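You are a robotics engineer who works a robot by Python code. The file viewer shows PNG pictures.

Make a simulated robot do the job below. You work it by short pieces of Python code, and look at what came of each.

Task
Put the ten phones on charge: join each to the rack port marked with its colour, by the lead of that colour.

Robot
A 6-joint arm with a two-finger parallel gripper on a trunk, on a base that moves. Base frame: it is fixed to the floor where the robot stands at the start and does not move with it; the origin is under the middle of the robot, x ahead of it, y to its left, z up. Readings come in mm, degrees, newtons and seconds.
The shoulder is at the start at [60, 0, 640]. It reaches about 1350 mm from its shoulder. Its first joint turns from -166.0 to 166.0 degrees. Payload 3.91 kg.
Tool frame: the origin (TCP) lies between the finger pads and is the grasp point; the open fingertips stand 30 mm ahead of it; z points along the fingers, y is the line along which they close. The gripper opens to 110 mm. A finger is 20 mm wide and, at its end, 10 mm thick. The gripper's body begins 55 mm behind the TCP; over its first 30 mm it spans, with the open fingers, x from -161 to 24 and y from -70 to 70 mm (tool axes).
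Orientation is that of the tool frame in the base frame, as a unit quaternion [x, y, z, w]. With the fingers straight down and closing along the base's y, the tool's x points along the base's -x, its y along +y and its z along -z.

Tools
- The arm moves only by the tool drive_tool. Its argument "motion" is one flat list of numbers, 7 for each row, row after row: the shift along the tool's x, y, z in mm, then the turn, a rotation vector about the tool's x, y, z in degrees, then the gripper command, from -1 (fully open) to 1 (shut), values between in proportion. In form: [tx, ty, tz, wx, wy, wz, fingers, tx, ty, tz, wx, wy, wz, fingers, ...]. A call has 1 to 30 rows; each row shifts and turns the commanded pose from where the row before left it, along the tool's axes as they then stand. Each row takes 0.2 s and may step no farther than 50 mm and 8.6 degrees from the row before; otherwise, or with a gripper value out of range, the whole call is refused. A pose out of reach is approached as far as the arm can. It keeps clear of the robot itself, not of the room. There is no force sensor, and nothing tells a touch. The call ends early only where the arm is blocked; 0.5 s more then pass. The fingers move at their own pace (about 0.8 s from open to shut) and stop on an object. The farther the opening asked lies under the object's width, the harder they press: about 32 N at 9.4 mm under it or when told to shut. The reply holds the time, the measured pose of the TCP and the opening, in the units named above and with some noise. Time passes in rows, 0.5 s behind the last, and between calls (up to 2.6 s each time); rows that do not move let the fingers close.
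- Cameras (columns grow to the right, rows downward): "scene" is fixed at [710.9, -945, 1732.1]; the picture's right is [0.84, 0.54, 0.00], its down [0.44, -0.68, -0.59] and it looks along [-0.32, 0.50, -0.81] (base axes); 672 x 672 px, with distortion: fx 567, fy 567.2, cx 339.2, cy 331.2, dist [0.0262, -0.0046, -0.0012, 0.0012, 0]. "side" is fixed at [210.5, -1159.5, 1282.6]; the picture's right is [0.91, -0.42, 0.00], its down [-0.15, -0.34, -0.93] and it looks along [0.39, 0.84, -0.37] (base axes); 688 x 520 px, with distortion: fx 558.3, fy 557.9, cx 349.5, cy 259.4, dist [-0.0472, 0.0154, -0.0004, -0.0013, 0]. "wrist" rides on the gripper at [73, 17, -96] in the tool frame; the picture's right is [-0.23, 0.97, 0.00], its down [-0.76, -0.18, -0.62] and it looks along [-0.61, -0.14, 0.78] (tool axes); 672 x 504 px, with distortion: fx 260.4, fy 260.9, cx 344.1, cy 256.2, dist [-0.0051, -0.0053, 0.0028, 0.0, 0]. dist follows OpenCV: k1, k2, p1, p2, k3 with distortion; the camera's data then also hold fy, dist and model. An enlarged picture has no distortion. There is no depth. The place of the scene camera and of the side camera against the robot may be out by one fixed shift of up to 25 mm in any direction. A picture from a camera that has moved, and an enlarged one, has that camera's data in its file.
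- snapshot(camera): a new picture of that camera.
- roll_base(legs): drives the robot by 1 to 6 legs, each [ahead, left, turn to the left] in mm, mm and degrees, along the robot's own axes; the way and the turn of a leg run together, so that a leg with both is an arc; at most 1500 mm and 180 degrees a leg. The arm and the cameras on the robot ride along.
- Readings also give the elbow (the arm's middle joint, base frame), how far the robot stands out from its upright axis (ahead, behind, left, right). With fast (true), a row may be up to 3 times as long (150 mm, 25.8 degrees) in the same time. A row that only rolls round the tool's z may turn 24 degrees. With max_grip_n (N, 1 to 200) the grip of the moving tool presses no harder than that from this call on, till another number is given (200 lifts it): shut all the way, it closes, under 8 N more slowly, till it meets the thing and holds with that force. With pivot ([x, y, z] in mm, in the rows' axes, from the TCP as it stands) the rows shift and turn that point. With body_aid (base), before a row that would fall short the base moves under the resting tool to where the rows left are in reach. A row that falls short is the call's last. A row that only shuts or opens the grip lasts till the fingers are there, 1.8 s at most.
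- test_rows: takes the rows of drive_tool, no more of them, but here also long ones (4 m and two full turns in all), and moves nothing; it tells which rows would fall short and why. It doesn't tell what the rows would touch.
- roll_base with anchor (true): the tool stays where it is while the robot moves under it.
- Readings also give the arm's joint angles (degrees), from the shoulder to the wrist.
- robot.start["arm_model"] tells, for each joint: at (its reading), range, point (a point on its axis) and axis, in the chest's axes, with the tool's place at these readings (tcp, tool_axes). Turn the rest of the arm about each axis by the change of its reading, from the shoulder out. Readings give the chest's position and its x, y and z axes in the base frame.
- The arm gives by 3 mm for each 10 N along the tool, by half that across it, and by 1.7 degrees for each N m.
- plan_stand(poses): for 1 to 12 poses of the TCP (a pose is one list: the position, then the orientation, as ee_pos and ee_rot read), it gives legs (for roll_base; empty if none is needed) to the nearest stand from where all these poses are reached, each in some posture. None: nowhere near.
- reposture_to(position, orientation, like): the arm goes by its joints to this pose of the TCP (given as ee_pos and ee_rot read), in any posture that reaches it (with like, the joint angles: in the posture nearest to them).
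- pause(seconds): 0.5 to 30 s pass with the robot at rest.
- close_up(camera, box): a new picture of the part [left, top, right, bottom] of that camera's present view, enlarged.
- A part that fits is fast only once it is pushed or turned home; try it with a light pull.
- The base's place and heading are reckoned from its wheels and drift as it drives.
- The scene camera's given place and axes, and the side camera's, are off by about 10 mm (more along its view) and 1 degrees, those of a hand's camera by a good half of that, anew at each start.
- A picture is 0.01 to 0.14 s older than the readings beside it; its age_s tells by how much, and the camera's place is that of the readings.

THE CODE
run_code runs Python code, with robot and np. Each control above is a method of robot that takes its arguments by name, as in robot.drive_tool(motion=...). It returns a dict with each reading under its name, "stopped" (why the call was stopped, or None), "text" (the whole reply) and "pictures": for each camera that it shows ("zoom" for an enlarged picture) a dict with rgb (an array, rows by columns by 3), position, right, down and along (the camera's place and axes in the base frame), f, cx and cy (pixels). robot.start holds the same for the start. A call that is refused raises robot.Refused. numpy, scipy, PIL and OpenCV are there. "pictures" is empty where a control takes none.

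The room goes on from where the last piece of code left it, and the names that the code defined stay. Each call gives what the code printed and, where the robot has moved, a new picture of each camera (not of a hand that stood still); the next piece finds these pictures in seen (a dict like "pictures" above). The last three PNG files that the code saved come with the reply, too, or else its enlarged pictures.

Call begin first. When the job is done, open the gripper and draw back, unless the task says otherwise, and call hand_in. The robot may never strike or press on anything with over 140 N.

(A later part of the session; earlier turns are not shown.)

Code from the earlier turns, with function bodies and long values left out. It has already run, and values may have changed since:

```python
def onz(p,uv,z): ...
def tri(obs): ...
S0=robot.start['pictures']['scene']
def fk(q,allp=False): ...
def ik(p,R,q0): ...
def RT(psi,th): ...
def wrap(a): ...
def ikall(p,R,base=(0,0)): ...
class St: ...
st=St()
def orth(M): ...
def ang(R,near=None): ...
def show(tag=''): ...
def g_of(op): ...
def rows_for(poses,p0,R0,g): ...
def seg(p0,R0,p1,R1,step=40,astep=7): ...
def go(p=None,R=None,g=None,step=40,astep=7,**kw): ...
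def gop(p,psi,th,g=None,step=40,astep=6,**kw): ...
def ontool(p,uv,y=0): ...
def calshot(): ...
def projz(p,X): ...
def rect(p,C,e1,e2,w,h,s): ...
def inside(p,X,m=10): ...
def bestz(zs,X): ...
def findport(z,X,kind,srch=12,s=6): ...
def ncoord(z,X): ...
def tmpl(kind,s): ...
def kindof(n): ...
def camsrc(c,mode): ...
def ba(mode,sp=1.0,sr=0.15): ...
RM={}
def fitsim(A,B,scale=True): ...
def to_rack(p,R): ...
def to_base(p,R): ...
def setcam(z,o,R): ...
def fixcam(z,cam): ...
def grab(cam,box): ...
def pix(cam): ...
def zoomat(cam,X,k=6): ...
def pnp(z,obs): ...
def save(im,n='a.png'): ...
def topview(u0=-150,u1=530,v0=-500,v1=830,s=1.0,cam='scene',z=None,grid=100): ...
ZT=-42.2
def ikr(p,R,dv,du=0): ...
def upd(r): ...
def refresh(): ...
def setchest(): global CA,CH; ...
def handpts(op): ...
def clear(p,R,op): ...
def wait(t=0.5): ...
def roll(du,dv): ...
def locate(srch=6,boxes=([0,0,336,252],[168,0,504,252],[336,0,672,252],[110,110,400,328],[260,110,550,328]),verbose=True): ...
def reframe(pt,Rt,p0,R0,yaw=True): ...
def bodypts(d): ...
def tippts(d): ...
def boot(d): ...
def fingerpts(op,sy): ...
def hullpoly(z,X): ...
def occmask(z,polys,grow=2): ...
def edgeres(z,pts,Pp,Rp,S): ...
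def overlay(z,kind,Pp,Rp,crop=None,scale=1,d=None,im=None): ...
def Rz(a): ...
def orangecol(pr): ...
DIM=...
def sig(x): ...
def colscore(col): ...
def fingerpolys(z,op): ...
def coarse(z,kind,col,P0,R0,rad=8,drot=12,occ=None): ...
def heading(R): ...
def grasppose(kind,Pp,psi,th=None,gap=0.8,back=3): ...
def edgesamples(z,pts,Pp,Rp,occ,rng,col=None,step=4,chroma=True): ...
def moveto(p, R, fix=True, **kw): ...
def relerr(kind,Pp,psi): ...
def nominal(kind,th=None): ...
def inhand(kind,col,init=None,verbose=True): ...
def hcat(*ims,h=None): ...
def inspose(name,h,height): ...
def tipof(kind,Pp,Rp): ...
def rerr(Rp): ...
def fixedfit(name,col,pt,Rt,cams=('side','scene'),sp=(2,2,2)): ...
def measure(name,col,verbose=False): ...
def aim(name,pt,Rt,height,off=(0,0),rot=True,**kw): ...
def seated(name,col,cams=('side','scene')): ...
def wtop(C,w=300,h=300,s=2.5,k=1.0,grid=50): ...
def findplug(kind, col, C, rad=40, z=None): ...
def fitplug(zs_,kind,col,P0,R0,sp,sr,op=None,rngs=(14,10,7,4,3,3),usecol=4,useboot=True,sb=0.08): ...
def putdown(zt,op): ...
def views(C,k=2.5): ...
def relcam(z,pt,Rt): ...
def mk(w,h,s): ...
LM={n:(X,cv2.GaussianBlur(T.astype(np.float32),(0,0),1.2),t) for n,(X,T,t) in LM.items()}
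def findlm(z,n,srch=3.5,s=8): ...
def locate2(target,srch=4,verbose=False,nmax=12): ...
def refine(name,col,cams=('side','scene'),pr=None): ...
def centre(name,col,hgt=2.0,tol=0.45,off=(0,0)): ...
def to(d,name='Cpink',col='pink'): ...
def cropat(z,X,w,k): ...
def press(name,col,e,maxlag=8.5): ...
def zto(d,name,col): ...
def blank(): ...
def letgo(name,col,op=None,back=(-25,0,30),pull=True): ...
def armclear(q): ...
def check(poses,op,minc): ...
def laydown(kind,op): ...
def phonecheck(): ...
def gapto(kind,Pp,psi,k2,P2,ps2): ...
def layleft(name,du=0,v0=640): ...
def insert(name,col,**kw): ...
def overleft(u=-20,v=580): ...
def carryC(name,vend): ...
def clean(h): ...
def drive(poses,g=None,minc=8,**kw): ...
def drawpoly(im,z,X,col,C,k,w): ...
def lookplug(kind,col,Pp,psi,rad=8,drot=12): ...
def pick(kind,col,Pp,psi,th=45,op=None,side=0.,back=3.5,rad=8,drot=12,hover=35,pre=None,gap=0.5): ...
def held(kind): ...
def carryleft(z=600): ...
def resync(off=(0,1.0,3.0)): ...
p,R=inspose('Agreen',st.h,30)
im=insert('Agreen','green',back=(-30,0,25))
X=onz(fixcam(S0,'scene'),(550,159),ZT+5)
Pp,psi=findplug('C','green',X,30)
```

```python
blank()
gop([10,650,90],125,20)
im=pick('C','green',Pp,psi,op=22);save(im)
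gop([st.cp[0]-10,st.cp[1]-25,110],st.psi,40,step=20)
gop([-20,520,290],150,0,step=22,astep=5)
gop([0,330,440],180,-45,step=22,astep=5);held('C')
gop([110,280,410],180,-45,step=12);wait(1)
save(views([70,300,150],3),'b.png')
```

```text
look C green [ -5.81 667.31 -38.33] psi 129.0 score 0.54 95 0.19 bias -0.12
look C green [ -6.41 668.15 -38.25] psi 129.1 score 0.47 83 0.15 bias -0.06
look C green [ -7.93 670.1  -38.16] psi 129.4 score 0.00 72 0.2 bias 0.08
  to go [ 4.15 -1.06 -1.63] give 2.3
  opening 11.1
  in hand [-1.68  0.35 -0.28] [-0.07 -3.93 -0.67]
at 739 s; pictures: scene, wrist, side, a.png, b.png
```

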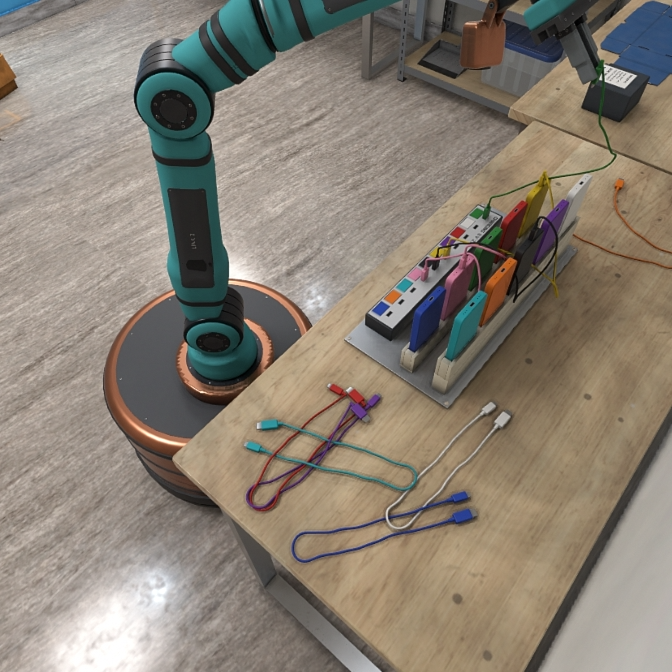

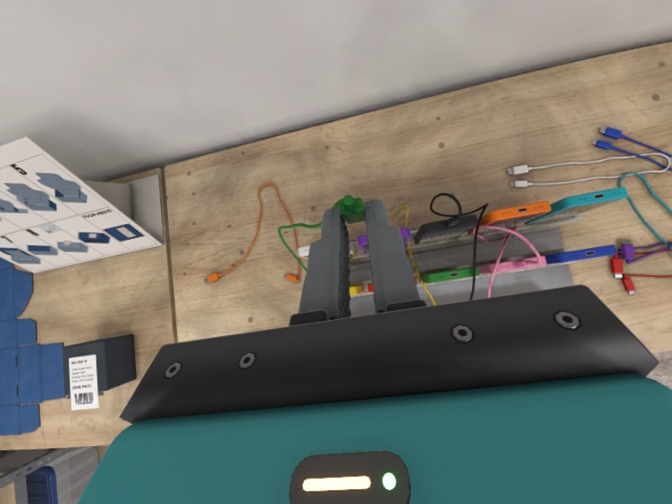

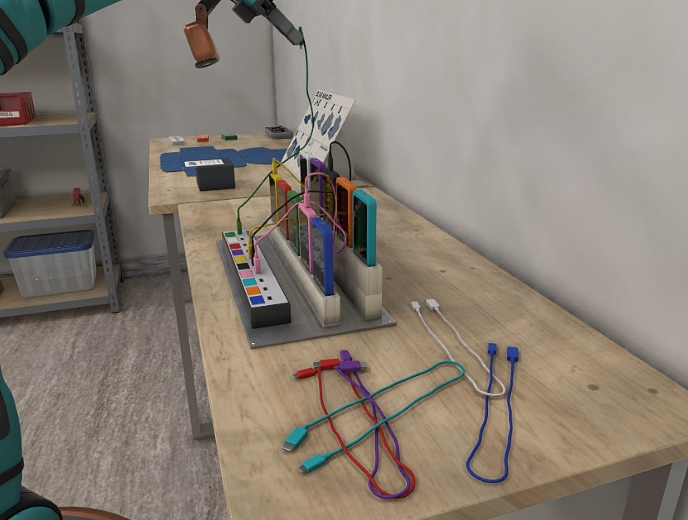

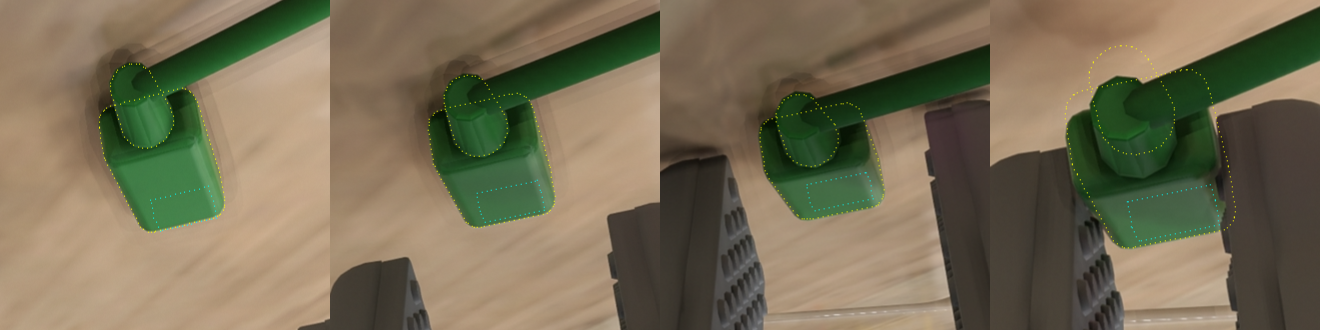

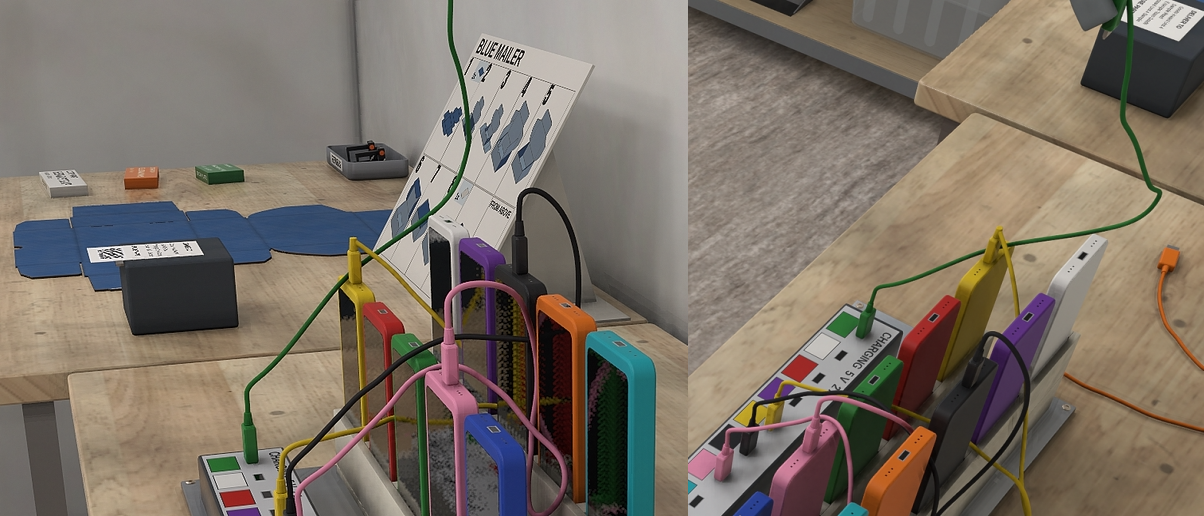

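```python
blank()
def nom(kind,th=45,gap=0.3,back=3.5):
    p0,R0=grasppose(kind,np.zeros(3),0,th,gap,back);return -R0.T@p0,R0.T
st.h=st.h0=nom('C',gap=0)
gop([-60,320,440],180,-45,step=15)
gop([-60,180,410],180,-45,step=15)
gop([60,160,370],180,-45,step=12);wait(1);held('C')
save(views([70,270,150],3))
```

```text
at 749 s; pictures: scene, wrist, side, a.png
```

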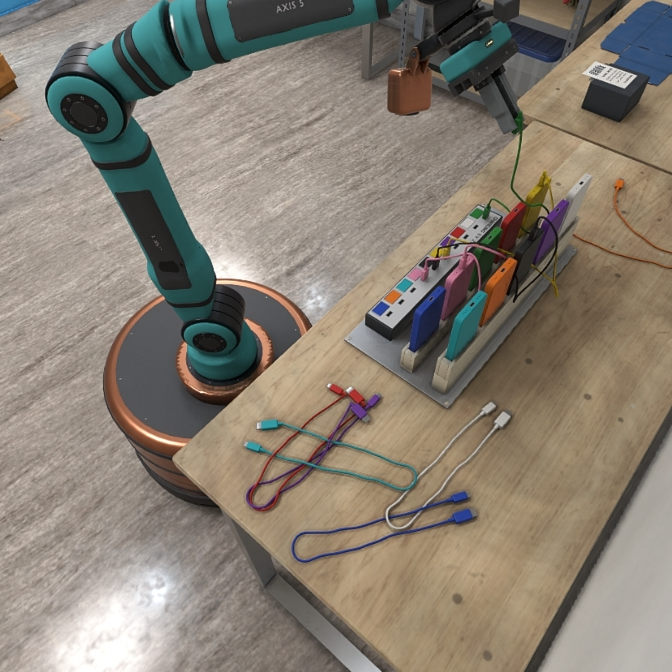

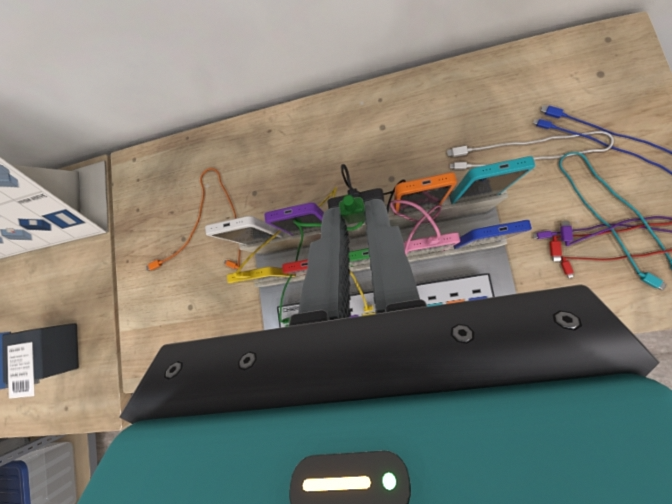

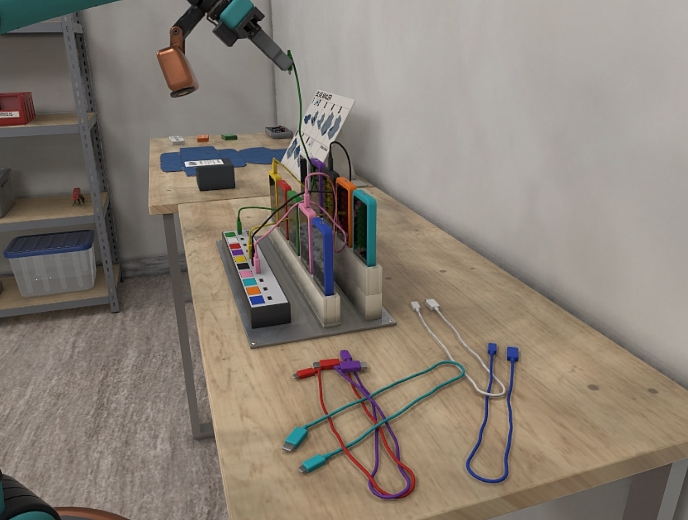

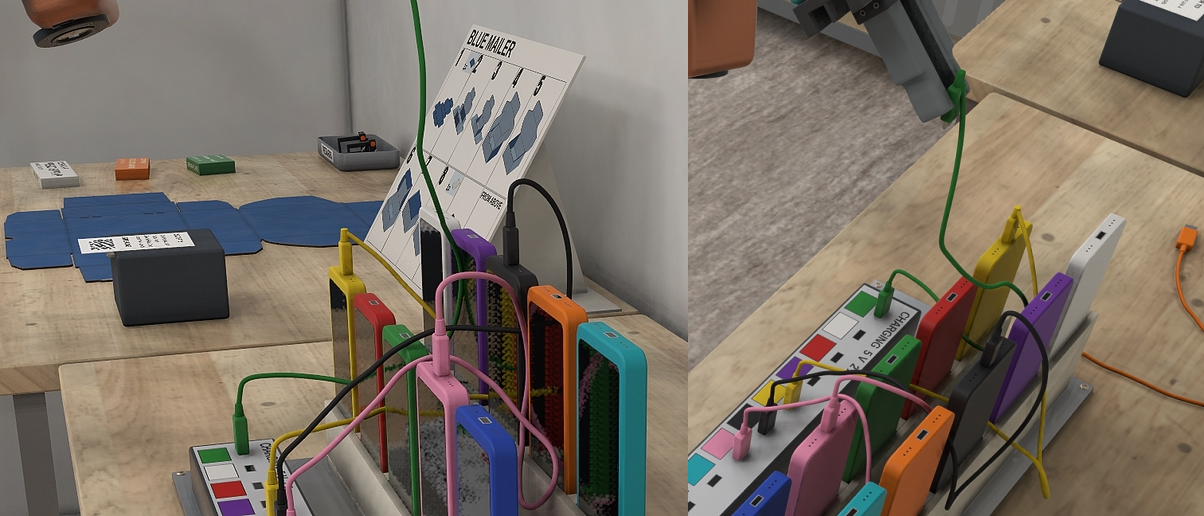

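```python
blank()
gop([85,175,300],180,-45,step=10)
gop([85,175,215],180,-45,step=8)
p,R=inspose('Cgreen',st.h,28);go(p,R,step=8);wait(1)
pt,Rt,im=refine('Cgreen','green');pt,Rt,e=measure('Cgreen','green',True)
save(im);save(views([100,220,130],4.5),'b.png')
```

```text
refine x [-0.35  0.04 -0.21  0.01 -1.63 -0.06  0.06 -0.07  0.06] [40, 42, 46] 0.62
  marks ['Dpink1', 'Dred-1', 'Cred', 'Dorange1', 'Dpurple-1', 'Dpink-1', 'Dred1', 'Corange', 'Cpurple', 'Dorange-1', 'Dpurple1', 'Dblue1'] e [1.5  0.33 0.66 0.68 0.64 1.46 0.39 1.41 1.22 0.63 0.58 0.43] dp [-1.25  1.3   0.85] dr [-0.05  0.06 -0.07]
  wrist: tip [-1.86 -0.83 27.33] rot [-0.06  1.56 -0.08]
at 756 s; pictures: scene, wrist, side, a.png, b.png
```

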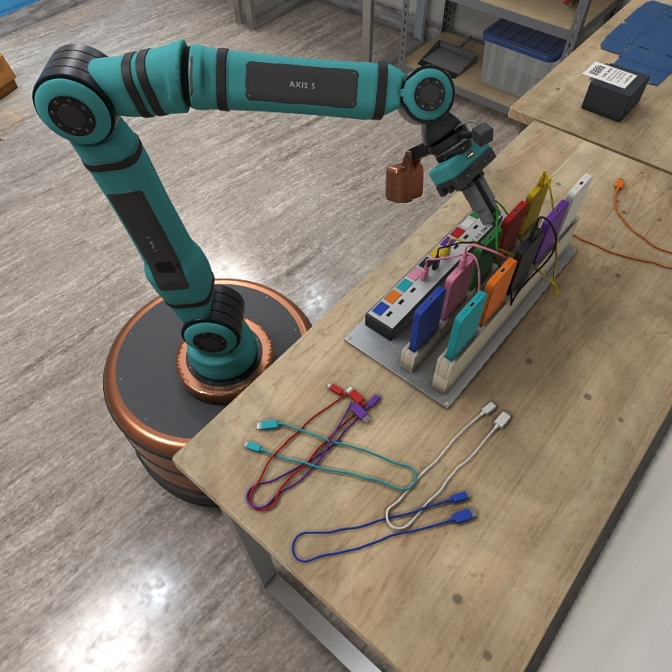

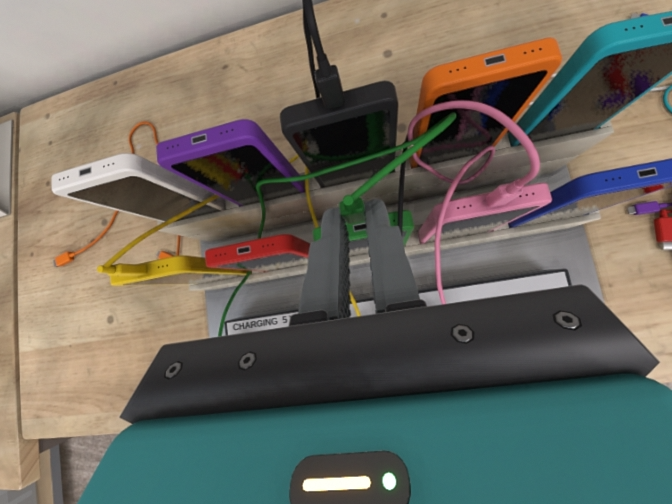

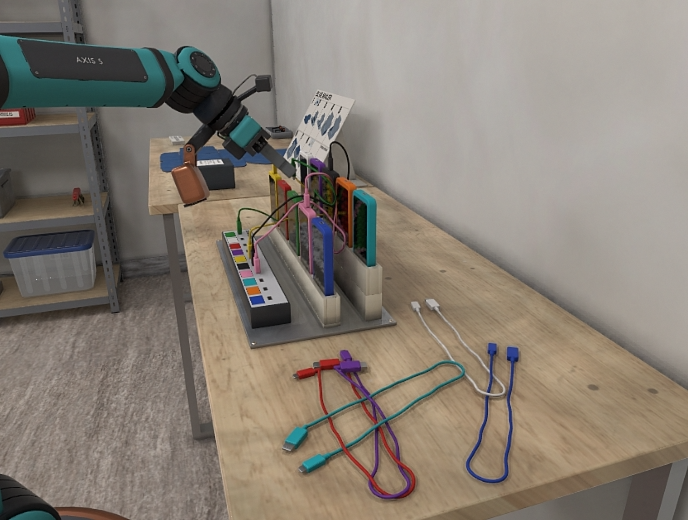

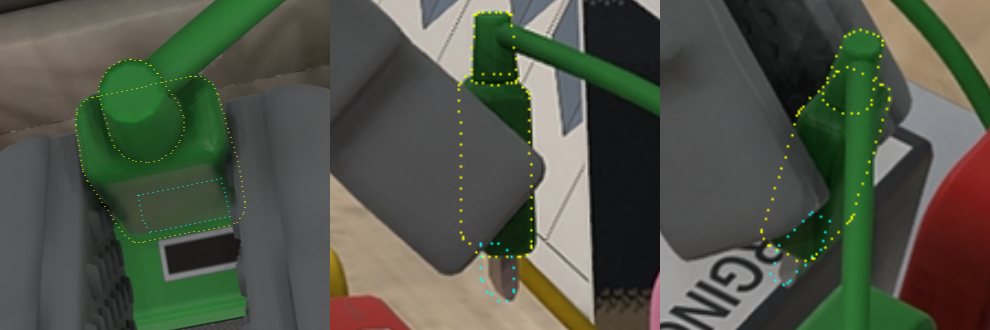

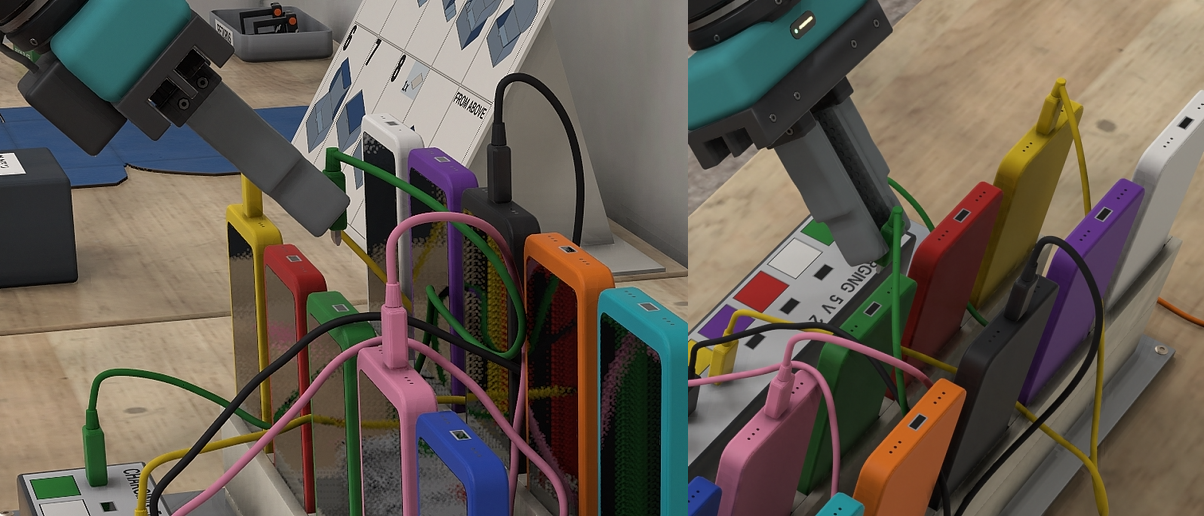

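```python
blank()
def refine(name,col,cams=('side','scene')):
    kind=name[0];d=DIM[kind];pt,Rt=locate2(name);hp,hR=st.h0;Pp=pt+Rt@hp;Rp=Rt@hR
    zs_=[relcam(zoomat('wrist',st.p+st.R@hp,6),pt,Rt)];zs_[0]['extra']=fingerpolys(zs_[0],st.op)
    if kind=='C':
        fr=np.array([[x,y,zz] for x in(d['L']/2-14,d['L']/2+25) for y in(-9,9) for zz in(3.5,7)])
        zs_[0]['extra'].append(hullpoly(zs_[0],fr@Rp.T+Pp)[0])
    for cam in cams:
        z=zoomat(cam,Pp,6);z['extra']=fingerpolys(dict(z,tp=pt,tR=Rt),st.op)[2:];zs_.append(z)
    P2,R2,info=fitplug(zs_,kind,col,Pp,Rp,np.array([2,.1,.7]),np.array([.15,0.7,.15]),None,rngs=(12,8,6,4,3,3))
    st.h=(Rt.T@(P2-pt),Rt.T@R2);print('  refine x',info['x'],info['ns'],info['med'])
    return pt,Rt,np.hstack([overlay(z,kind,P2,R2,crop=330 if k==0 else 150,scale=1.3 if k==0 else 2.86) for k,z in enumerate(zs_)])
pt,Rt,im=refine('Cgreen','green');pt,Rt,e=measure('Cgreen','green');save(im)
```

```text
refine x [-0.59  0.06 -0.51  0.03 -0.26 -0.07 -0.03 -0.11 -0.02] [20, 45, 48] 0.34
  wrist: tip [-1.13 -0.84 27.56] rot [-0.04  0.19 -0.1 ]
at 756 s; pictures: a.png
```

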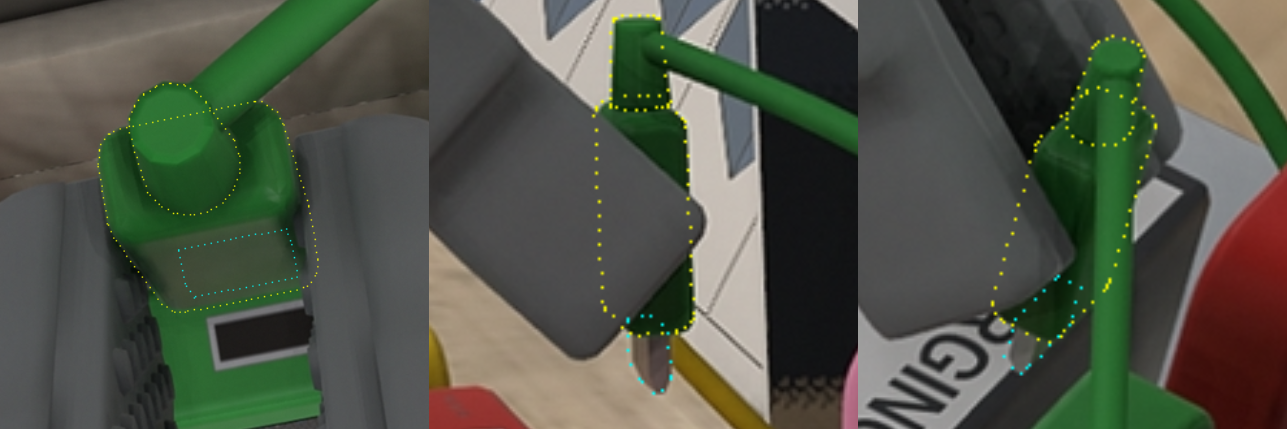

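```python
blank()
def portoff(name):
    if name[0]=='A': return np.zeros(2)
    z=zoomat('scene',RM[name],6);o=[];c=name[1:]
    for n in(name,'D%s-1'%c,'D%s1'%c):
        if n in LM:
            X,sc=findlm(z,n,2.5)
            if sc>.82: o.append((X-LM[n][0])[:2])
    print('  port offset',np.array(o).round(2).tolist());return np.median(o,0) if o else np.zeros(2)
def insert(name,col,**kw):
    off=portoff(name);pt,Rt,e=measure(name,col)
    aim(name,pt,Rt,8,off,step=8,minc=0);wait();pt,Rt,e=measure(name,col)
    aim(name,pt,Rt,3.5,off,rot=np.abs(rerr(Rt@st.h[1])).max()>0.6,step=5,minc=0);wait()
    e=centre(name,col,off=off);press(name,col,e)
    return letgo(name,col,**kw)
im=insert('Cgreen','green');save(im)
gop([0,150,320],170,-25);gop([60,-150,300],90,0);gop([90,-230,150],0,-15);wait()
save(np.hstack([wtop([60,-280],340,300,2.5),]),'b.png')
```

```text
port offset [[0.0, 0.03]]
  wrist: tip [-1.13 -0.84 27.56] rot [-0.04  0.19 -0.1 ]
  wrist: tip [ 0.39 -0.15  8.06] rot [-0.05  0.22 -0.11]
  wrist: tip [-0.05  0.69  3.86] rot [-0.15  0.16 -0.17]
  wrist: tip [-0.56 -0.    1.5 ] rot [-0.08  0.14 -0.13]
  wrist: tip [ 0.22 -0.79  2.38] rot [-0.13  0.13 -0.16]
  wrist: tip [-0.18 -0.07  2.1 ] rot [-0.12  0.11 -0.16]
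cmd -5.0  wrist: tip [-0.49 -0.25 -2.57] rot [ 0.   -0.38 -0.18]
cmd -9.5  wrist: tip [-0.17 -0.2  -6.6 ] rot [-0.09 -0.38 -0.22]
cmd -11.5  wrist: tip [-0.28 -0.23 -6.66] rot [-0.04 -0.76 -0.16]
cmd -5.0  wrist: tip [ 0.75  0.3  -6.5 ] rot [-0.14  0.19 -0.17]
   plug rose 0.2, phone about 0.8
   plug rose 0.2, phone about 0.7
seated? Cgreen tip [-0.11 -0.26 -7.11] rot [-0.37  0.14 -0.99] 152 0.25
at 782 s; pictures: scene, wrist, side, a.png, b.png
```

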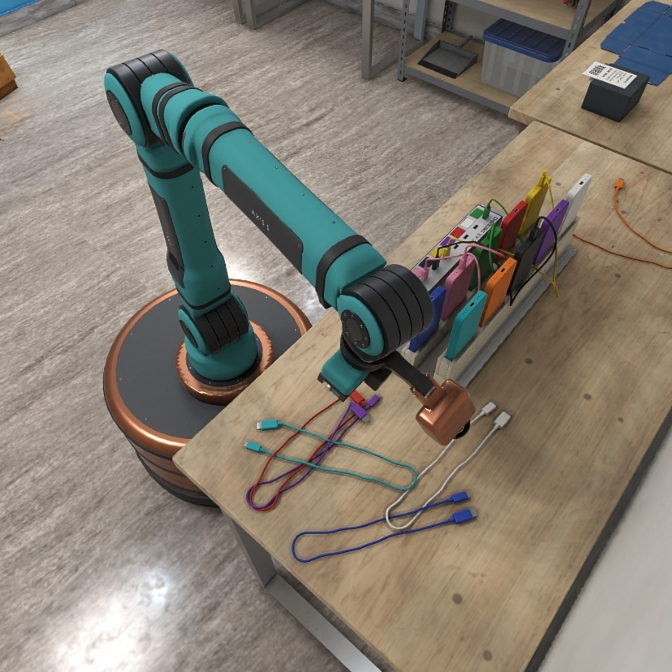

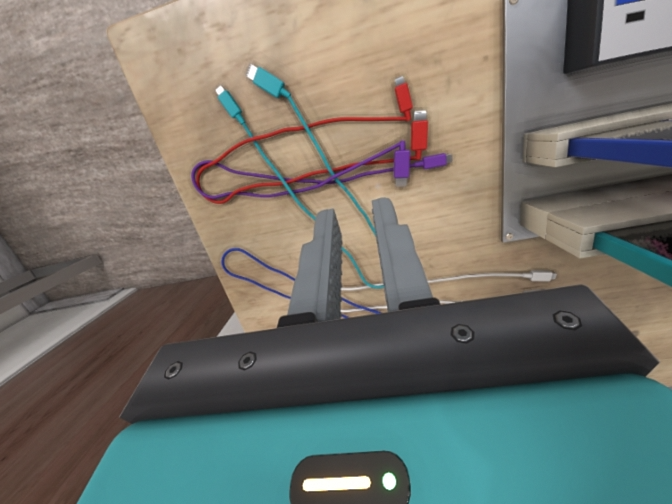

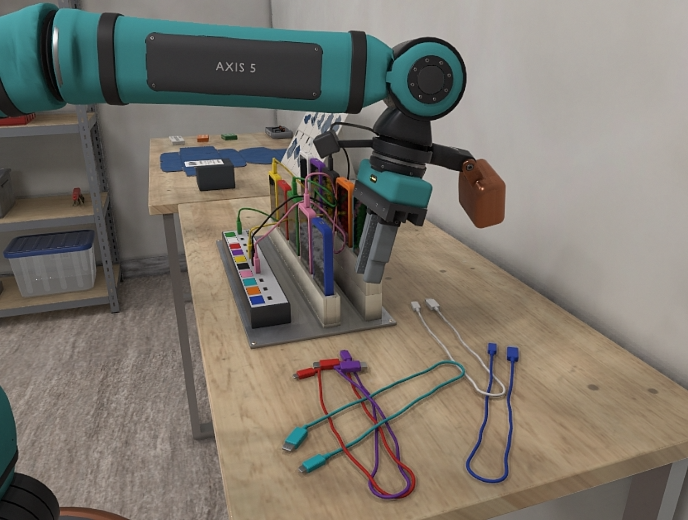

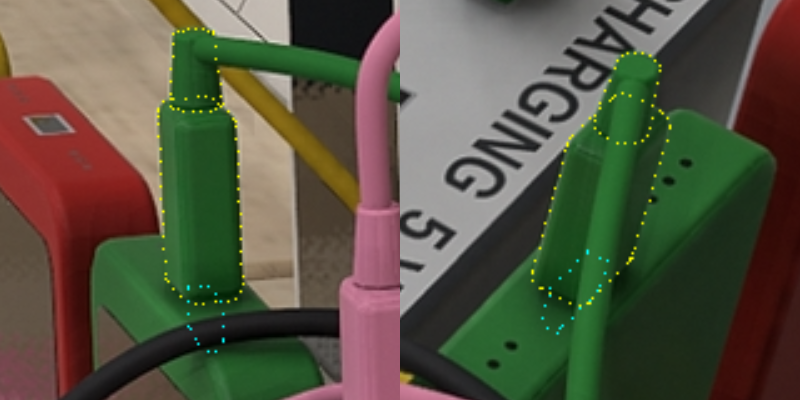

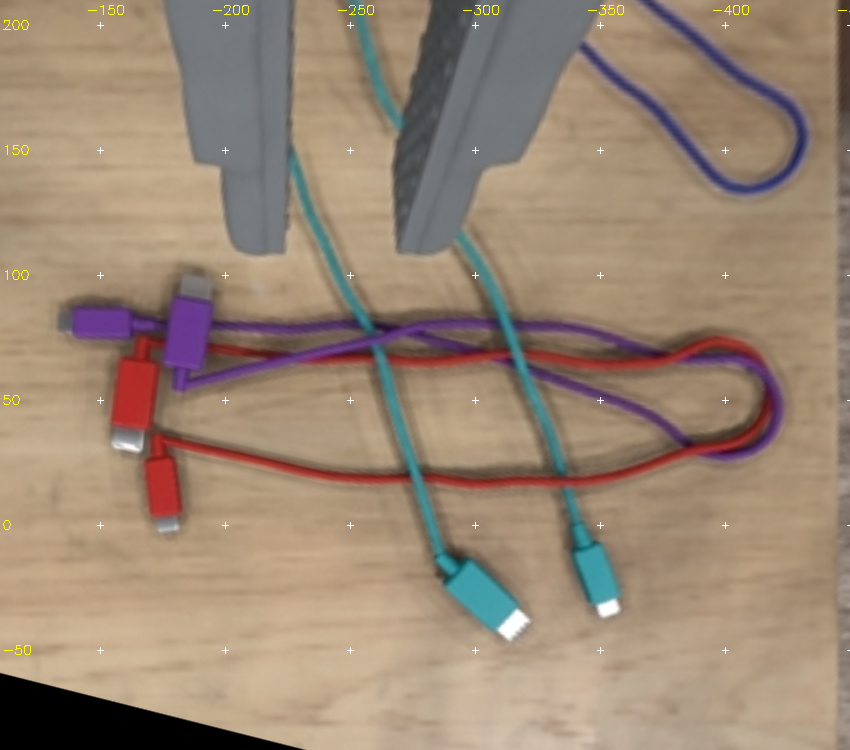

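```python
blank()
import inspect
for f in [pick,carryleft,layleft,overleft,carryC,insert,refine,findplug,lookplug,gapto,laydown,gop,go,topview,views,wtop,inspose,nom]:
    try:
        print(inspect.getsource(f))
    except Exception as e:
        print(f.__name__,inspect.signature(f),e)
show()
im=topview(-130,490,-470,100,1.6)
save(im,'top')
```

```text
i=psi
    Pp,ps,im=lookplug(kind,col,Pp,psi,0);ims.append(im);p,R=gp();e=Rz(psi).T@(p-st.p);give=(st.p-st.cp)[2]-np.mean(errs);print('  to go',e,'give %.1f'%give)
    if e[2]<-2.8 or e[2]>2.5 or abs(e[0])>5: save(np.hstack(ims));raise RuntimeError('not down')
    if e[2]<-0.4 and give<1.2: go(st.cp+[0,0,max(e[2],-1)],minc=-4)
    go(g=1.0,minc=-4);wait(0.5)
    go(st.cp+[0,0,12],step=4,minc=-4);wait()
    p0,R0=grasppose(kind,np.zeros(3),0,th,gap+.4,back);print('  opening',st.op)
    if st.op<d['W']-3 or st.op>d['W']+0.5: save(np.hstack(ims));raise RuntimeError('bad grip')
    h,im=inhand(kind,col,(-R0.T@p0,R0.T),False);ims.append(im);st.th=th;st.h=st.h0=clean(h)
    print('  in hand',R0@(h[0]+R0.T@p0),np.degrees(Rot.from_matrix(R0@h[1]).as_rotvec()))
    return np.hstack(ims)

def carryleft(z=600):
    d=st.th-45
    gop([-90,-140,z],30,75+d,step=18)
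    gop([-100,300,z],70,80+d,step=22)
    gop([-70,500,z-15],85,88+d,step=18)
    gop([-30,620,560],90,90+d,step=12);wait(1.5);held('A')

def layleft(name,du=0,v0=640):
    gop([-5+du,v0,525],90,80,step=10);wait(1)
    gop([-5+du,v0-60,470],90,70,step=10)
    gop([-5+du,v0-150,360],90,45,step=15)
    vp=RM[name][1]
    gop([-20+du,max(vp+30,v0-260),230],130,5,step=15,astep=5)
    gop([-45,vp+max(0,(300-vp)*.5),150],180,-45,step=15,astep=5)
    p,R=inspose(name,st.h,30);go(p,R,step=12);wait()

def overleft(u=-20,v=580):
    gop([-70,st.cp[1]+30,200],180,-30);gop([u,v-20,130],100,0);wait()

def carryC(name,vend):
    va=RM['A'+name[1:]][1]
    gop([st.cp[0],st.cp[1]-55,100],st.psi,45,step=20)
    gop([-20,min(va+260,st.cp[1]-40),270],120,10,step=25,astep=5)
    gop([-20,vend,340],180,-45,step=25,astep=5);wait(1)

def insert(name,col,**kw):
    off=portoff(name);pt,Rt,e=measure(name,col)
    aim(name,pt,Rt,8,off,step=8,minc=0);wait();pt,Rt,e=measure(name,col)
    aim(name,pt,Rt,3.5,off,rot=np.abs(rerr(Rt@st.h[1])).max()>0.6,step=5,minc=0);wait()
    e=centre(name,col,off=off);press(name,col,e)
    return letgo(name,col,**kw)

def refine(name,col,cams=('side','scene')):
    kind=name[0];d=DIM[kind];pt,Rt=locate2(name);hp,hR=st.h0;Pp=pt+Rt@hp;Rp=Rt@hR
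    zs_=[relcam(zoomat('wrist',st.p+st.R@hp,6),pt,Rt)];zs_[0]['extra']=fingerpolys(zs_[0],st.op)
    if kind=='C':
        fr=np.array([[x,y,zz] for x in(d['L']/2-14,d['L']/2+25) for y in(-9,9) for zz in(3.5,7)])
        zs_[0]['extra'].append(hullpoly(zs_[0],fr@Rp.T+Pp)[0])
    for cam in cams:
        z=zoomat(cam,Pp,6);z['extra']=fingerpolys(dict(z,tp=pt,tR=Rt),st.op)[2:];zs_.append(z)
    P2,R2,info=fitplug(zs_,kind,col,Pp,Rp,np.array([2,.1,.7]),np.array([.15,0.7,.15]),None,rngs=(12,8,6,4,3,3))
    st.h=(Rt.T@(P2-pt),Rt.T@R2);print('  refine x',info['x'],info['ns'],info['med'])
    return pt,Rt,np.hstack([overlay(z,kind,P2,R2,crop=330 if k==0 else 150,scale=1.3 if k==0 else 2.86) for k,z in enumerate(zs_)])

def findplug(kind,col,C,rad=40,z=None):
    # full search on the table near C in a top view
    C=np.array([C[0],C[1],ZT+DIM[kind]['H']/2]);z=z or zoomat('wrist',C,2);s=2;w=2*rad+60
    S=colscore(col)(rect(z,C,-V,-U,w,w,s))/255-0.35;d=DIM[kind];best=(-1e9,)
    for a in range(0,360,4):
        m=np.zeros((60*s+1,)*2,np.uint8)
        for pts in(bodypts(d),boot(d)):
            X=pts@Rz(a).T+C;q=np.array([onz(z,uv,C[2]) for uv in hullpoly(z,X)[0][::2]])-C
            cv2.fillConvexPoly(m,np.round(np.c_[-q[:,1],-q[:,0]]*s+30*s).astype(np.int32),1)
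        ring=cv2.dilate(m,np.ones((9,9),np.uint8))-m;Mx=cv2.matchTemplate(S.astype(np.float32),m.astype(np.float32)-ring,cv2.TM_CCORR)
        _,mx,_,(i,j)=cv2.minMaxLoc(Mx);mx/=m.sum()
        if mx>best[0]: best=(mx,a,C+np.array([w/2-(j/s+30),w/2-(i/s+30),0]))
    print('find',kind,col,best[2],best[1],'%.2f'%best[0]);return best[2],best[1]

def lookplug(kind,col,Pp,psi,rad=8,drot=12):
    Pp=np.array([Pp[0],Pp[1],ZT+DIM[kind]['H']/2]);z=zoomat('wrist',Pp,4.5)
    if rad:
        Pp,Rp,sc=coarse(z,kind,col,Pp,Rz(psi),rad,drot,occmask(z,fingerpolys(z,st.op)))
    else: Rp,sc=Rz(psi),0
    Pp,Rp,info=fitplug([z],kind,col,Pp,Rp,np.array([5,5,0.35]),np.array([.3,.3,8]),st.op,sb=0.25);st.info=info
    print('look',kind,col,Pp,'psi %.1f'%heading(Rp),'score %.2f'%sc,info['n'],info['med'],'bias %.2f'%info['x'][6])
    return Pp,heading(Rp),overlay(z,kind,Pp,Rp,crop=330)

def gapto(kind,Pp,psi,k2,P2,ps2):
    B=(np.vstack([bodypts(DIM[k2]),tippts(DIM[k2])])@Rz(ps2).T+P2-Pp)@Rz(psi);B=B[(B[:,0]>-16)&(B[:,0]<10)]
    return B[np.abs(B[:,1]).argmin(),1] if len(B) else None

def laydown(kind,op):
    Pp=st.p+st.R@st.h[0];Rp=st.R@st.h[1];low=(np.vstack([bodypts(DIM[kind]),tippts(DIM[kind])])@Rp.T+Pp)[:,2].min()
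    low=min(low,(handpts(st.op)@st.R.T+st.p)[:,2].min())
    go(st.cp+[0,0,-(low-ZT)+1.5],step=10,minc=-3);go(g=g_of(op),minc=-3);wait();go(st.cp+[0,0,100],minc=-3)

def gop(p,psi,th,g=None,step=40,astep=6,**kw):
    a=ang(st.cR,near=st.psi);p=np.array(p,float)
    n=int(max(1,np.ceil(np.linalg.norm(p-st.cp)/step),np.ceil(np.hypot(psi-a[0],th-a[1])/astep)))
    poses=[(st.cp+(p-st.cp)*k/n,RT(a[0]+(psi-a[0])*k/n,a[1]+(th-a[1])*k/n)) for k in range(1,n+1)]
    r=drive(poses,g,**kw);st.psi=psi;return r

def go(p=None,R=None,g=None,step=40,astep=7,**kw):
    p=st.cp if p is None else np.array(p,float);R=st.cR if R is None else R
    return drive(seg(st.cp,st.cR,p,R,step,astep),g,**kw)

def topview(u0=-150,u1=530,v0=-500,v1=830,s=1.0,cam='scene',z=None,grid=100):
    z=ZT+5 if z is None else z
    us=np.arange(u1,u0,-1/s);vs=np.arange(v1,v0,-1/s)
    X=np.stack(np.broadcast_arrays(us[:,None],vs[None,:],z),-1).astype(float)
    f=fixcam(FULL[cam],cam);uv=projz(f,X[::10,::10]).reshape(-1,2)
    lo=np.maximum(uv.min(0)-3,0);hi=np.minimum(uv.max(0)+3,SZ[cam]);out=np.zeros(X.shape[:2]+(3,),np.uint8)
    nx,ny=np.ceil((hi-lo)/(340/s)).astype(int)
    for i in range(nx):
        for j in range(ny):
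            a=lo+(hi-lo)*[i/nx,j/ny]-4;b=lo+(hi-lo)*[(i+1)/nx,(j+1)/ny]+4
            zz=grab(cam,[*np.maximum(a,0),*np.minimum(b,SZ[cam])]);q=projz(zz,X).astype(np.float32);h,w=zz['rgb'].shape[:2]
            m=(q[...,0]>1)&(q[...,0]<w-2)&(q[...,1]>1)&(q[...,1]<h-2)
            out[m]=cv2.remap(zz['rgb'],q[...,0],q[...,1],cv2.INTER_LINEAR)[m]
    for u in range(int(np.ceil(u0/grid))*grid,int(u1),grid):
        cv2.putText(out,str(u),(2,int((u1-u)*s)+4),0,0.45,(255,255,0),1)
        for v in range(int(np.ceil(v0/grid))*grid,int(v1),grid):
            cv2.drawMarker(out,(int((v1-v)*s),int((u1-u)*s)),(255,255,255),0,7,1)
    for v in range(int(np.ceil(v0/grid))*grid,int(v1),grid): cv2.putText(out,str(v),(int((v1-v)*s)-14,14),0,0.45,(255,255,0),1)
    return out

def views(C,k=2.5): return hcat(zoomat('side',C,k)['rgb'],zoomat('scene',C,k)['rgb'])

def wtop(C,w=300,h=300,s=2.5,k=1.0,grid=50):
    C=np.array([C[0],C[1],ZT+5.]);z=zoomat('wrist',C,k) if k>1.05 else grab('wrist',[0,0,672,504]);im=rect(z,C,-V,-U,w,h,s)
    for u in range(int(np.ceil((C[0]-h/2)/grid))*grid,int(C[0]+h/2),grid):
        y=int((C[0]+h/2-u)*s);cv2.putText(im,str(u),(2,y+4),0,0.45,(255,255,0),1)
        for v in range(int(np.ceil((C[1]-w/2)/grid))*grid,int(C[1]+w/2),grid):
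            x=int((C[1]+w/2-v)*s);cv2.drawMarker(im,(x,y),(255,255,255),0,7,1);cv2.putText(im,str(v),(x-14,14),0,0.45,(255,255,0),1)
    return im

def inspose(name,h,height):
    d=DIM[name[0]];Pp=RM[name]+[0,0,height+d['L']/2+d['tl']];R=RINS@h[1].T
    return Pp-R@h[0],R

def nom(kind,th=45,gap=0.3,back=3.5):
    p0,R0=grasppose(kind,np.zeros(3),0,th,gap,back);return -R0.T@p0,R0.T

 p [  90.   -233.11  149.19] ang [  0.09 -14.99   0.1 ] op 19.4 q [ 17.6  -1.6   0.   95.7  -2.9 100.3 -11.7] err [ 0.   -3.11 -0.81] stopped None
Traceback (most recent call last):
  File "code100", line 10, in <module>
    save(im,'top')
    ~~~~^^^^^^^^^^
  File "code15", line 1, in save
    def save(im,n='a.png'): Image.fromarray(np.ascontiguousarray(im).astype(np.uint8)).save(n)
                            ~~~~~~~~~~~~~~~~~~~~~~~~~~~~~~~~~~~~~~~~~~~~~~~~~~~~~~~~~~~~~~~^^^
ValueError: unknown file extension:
at 782 s; pictures: a.png
```

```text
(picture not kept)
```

```python
save(im,'top.png')
save(views(np.array([100,170,80.]),2.2),'b.png')
```

```text
at 782 s; pictures: top.png, b.png
```

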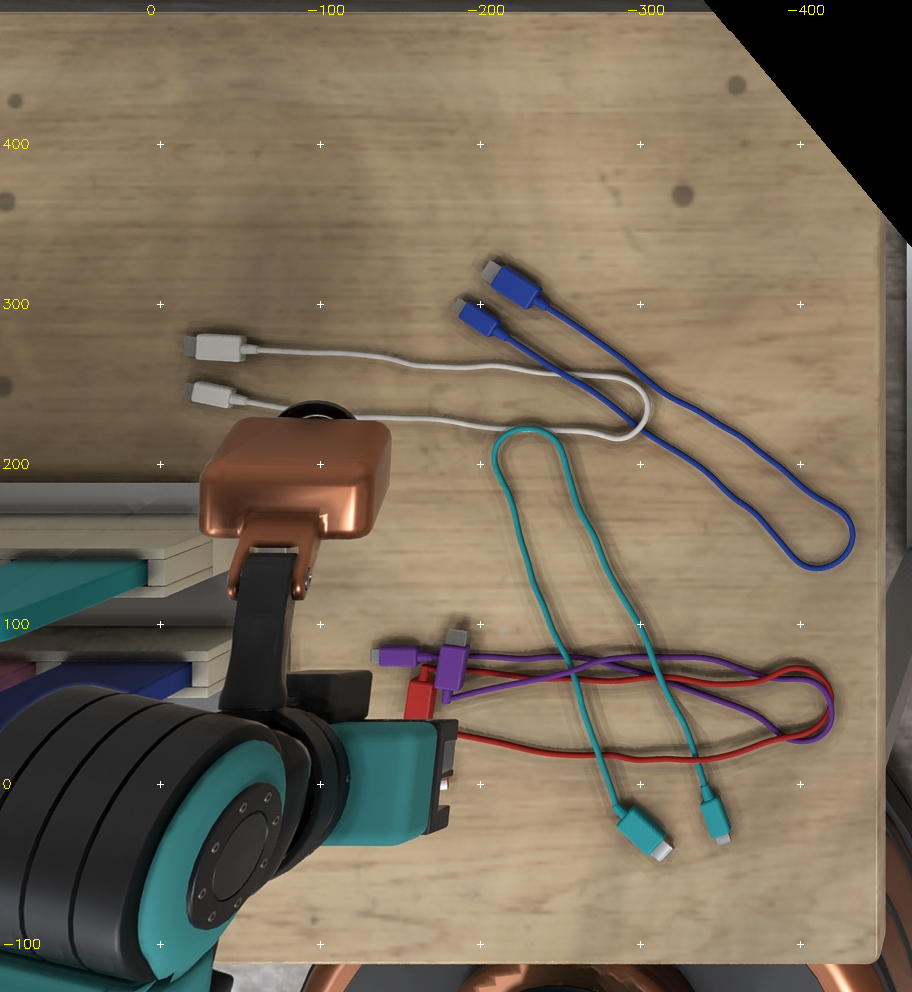

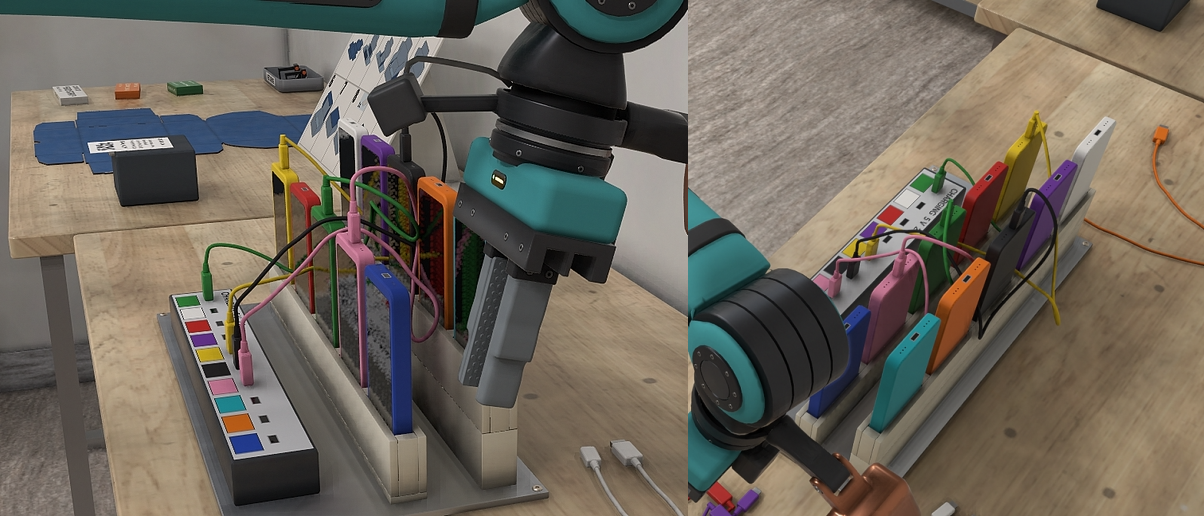

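```python
blank()
a=wtop([50,-290],340,180,3.6,k=1.0)
print(a.shape)
z1=zoomat('wrist',np.array([60,-290,ZT+4.]),2.5)['rgb']
z2=zoomat('wrist',np.array([60,-175,ZT+4.]),3)['rgb']
save(a,'top.png');save(hcat(z1,z2),'b.png')
save(views(np.array([60,-300,ZT+4.]),5),'c.png')
```

```text
(648, 1224, 3)
at 782 s; pictures: top.png, b.png, c.png
```

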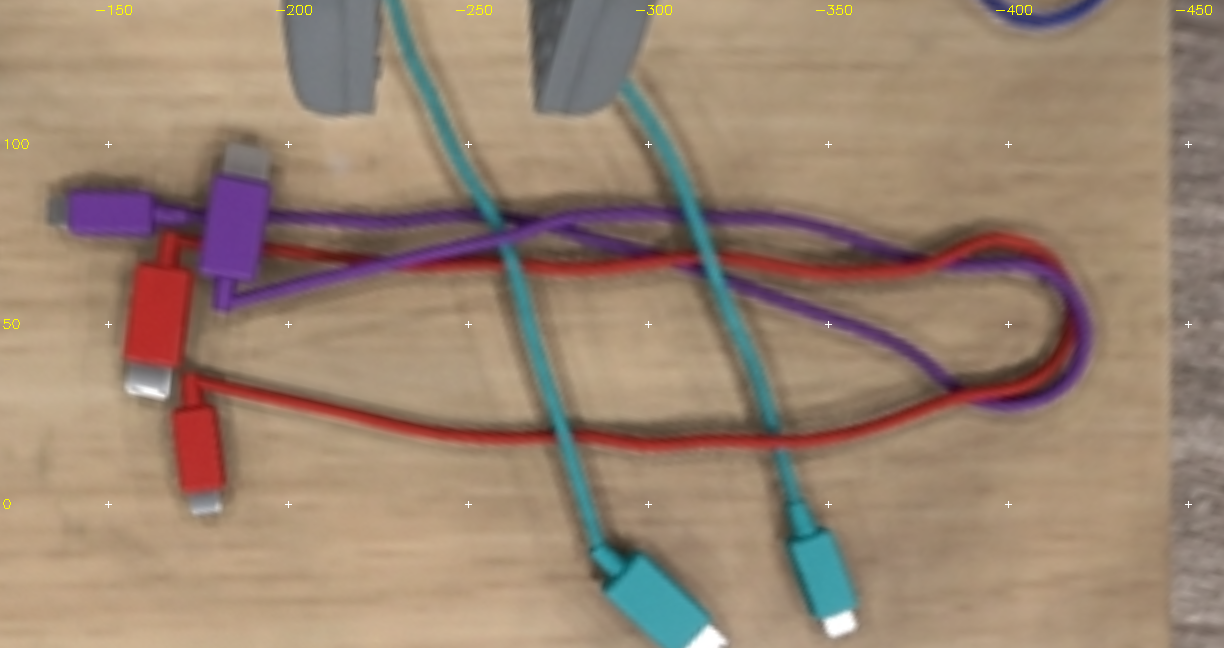

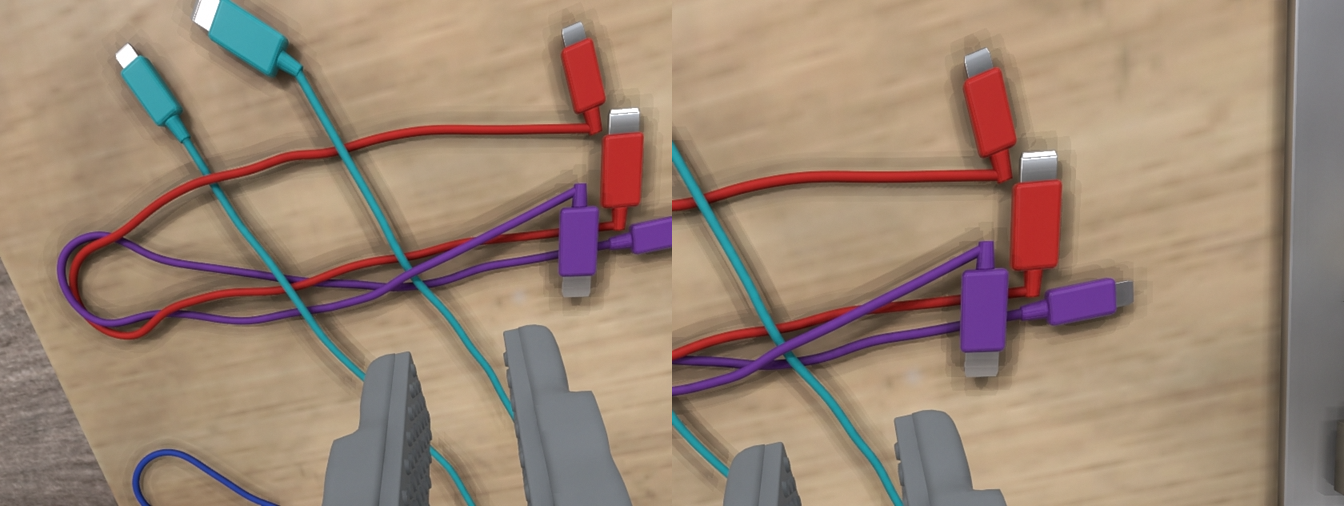

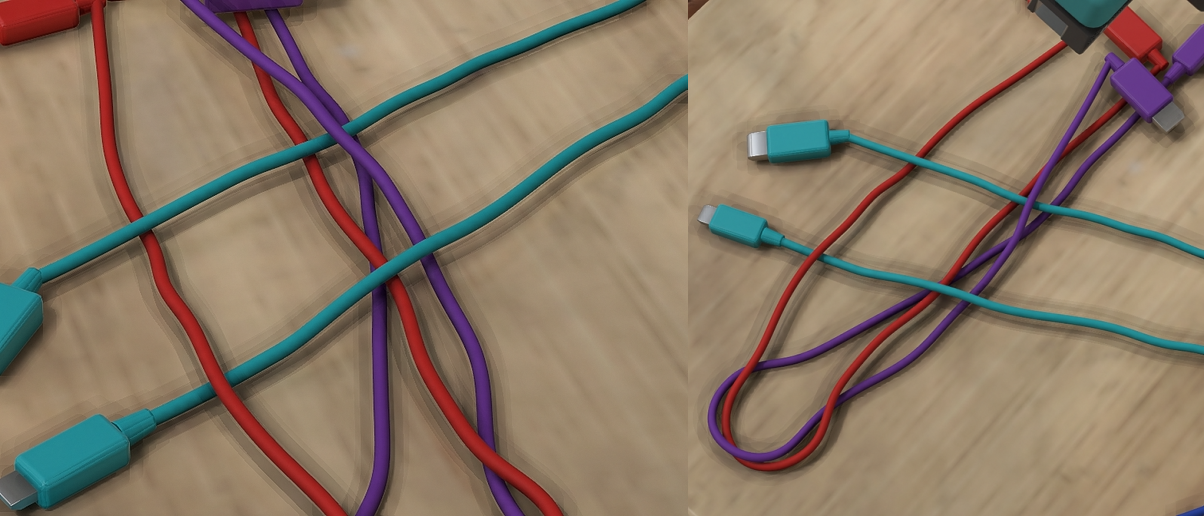

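```python
blank()
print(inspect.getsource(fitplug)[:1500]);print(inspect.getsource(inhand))
p,R=grasppose('A',np.array([77,-185,ZT+8.5]),-7,45,0.5,3.5)
gop([60,-200,110],-5,20)
gop(p+[0,0,30],-7,45,g=g_of(22),step=25);wait()
Pp=np.array([77,-185,ZT+8.5]);Rp=Rz(-7)
zw=zoomat('wrist',Pp,4.5);zs=zoomat('scene',Pp,6);zd=zoomat('side',Pp,6)
save(hcat(zw['rgb'],cropat(zs,Pp,260,2),cropat(zd,Pp,260,2)),'b.png');show()
```

```text
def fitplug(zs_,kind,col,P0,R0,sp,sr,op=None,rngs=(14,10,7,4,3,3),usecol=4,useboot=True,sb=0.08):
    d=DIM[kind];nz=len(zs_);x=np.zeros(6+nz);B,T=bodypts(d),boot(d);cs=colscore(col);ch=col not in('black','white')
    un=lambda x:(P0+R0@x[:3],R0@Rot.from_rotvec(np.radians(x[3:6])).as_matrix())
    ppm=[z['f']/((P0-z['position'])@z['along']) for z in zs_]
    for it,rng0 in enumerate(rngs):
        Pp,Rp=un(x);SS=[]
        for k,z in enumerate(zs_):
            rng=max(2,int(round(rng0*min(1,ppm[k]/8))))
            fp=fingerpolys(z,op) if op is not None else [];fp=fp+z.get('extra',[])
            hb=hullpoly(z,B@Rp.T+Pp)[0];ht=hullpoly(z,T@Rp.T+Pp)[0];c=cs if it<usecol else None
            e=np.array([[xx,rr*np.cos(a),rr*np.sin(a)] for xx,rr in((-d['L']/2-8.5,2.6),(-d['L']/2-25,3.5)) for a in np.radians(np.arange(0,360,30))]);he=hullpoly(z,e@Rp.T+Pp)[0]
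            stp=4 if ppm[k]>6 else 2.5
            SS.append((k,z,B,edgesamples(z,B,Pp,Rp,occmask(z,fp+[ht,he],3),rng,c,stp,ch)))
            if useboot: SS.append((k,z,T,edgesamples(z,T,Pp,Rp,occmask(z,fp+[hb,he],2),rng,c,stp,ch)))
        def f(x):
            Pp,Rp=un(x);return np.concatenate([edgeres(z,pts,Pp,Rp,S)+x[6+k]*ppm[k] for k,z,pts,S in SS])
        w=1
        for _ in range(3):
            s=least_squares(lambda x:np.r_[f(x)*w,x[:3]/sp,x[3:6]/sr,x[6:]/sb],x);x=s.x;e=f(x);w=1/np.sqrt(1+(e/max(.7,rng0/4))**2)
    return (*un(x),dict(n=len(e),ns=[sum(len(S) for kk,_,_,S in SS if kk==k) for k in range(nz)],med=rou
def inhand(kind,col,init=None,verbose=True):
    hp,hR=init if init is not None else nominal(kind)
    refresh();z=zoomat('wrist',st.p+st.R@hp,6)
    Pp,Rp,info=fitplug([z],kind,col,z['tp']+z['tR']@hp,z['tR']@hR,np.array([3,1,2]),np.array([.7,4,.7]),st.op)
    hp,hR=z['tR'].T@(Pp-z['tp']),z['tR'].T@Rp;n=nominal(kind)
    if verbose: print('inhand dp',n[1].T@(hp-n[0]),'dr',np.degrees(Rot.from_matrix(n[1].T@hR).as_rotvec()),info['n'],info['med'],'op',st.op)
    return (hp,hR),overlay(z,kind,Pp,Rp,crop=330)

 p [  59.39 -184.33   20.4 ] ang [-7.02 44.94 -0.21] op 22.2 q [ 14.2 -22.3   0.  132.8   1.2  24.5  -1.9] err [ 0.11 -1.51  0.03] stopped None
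at 785 s; pictures: scene, wrist, side, a.png, b.png
```

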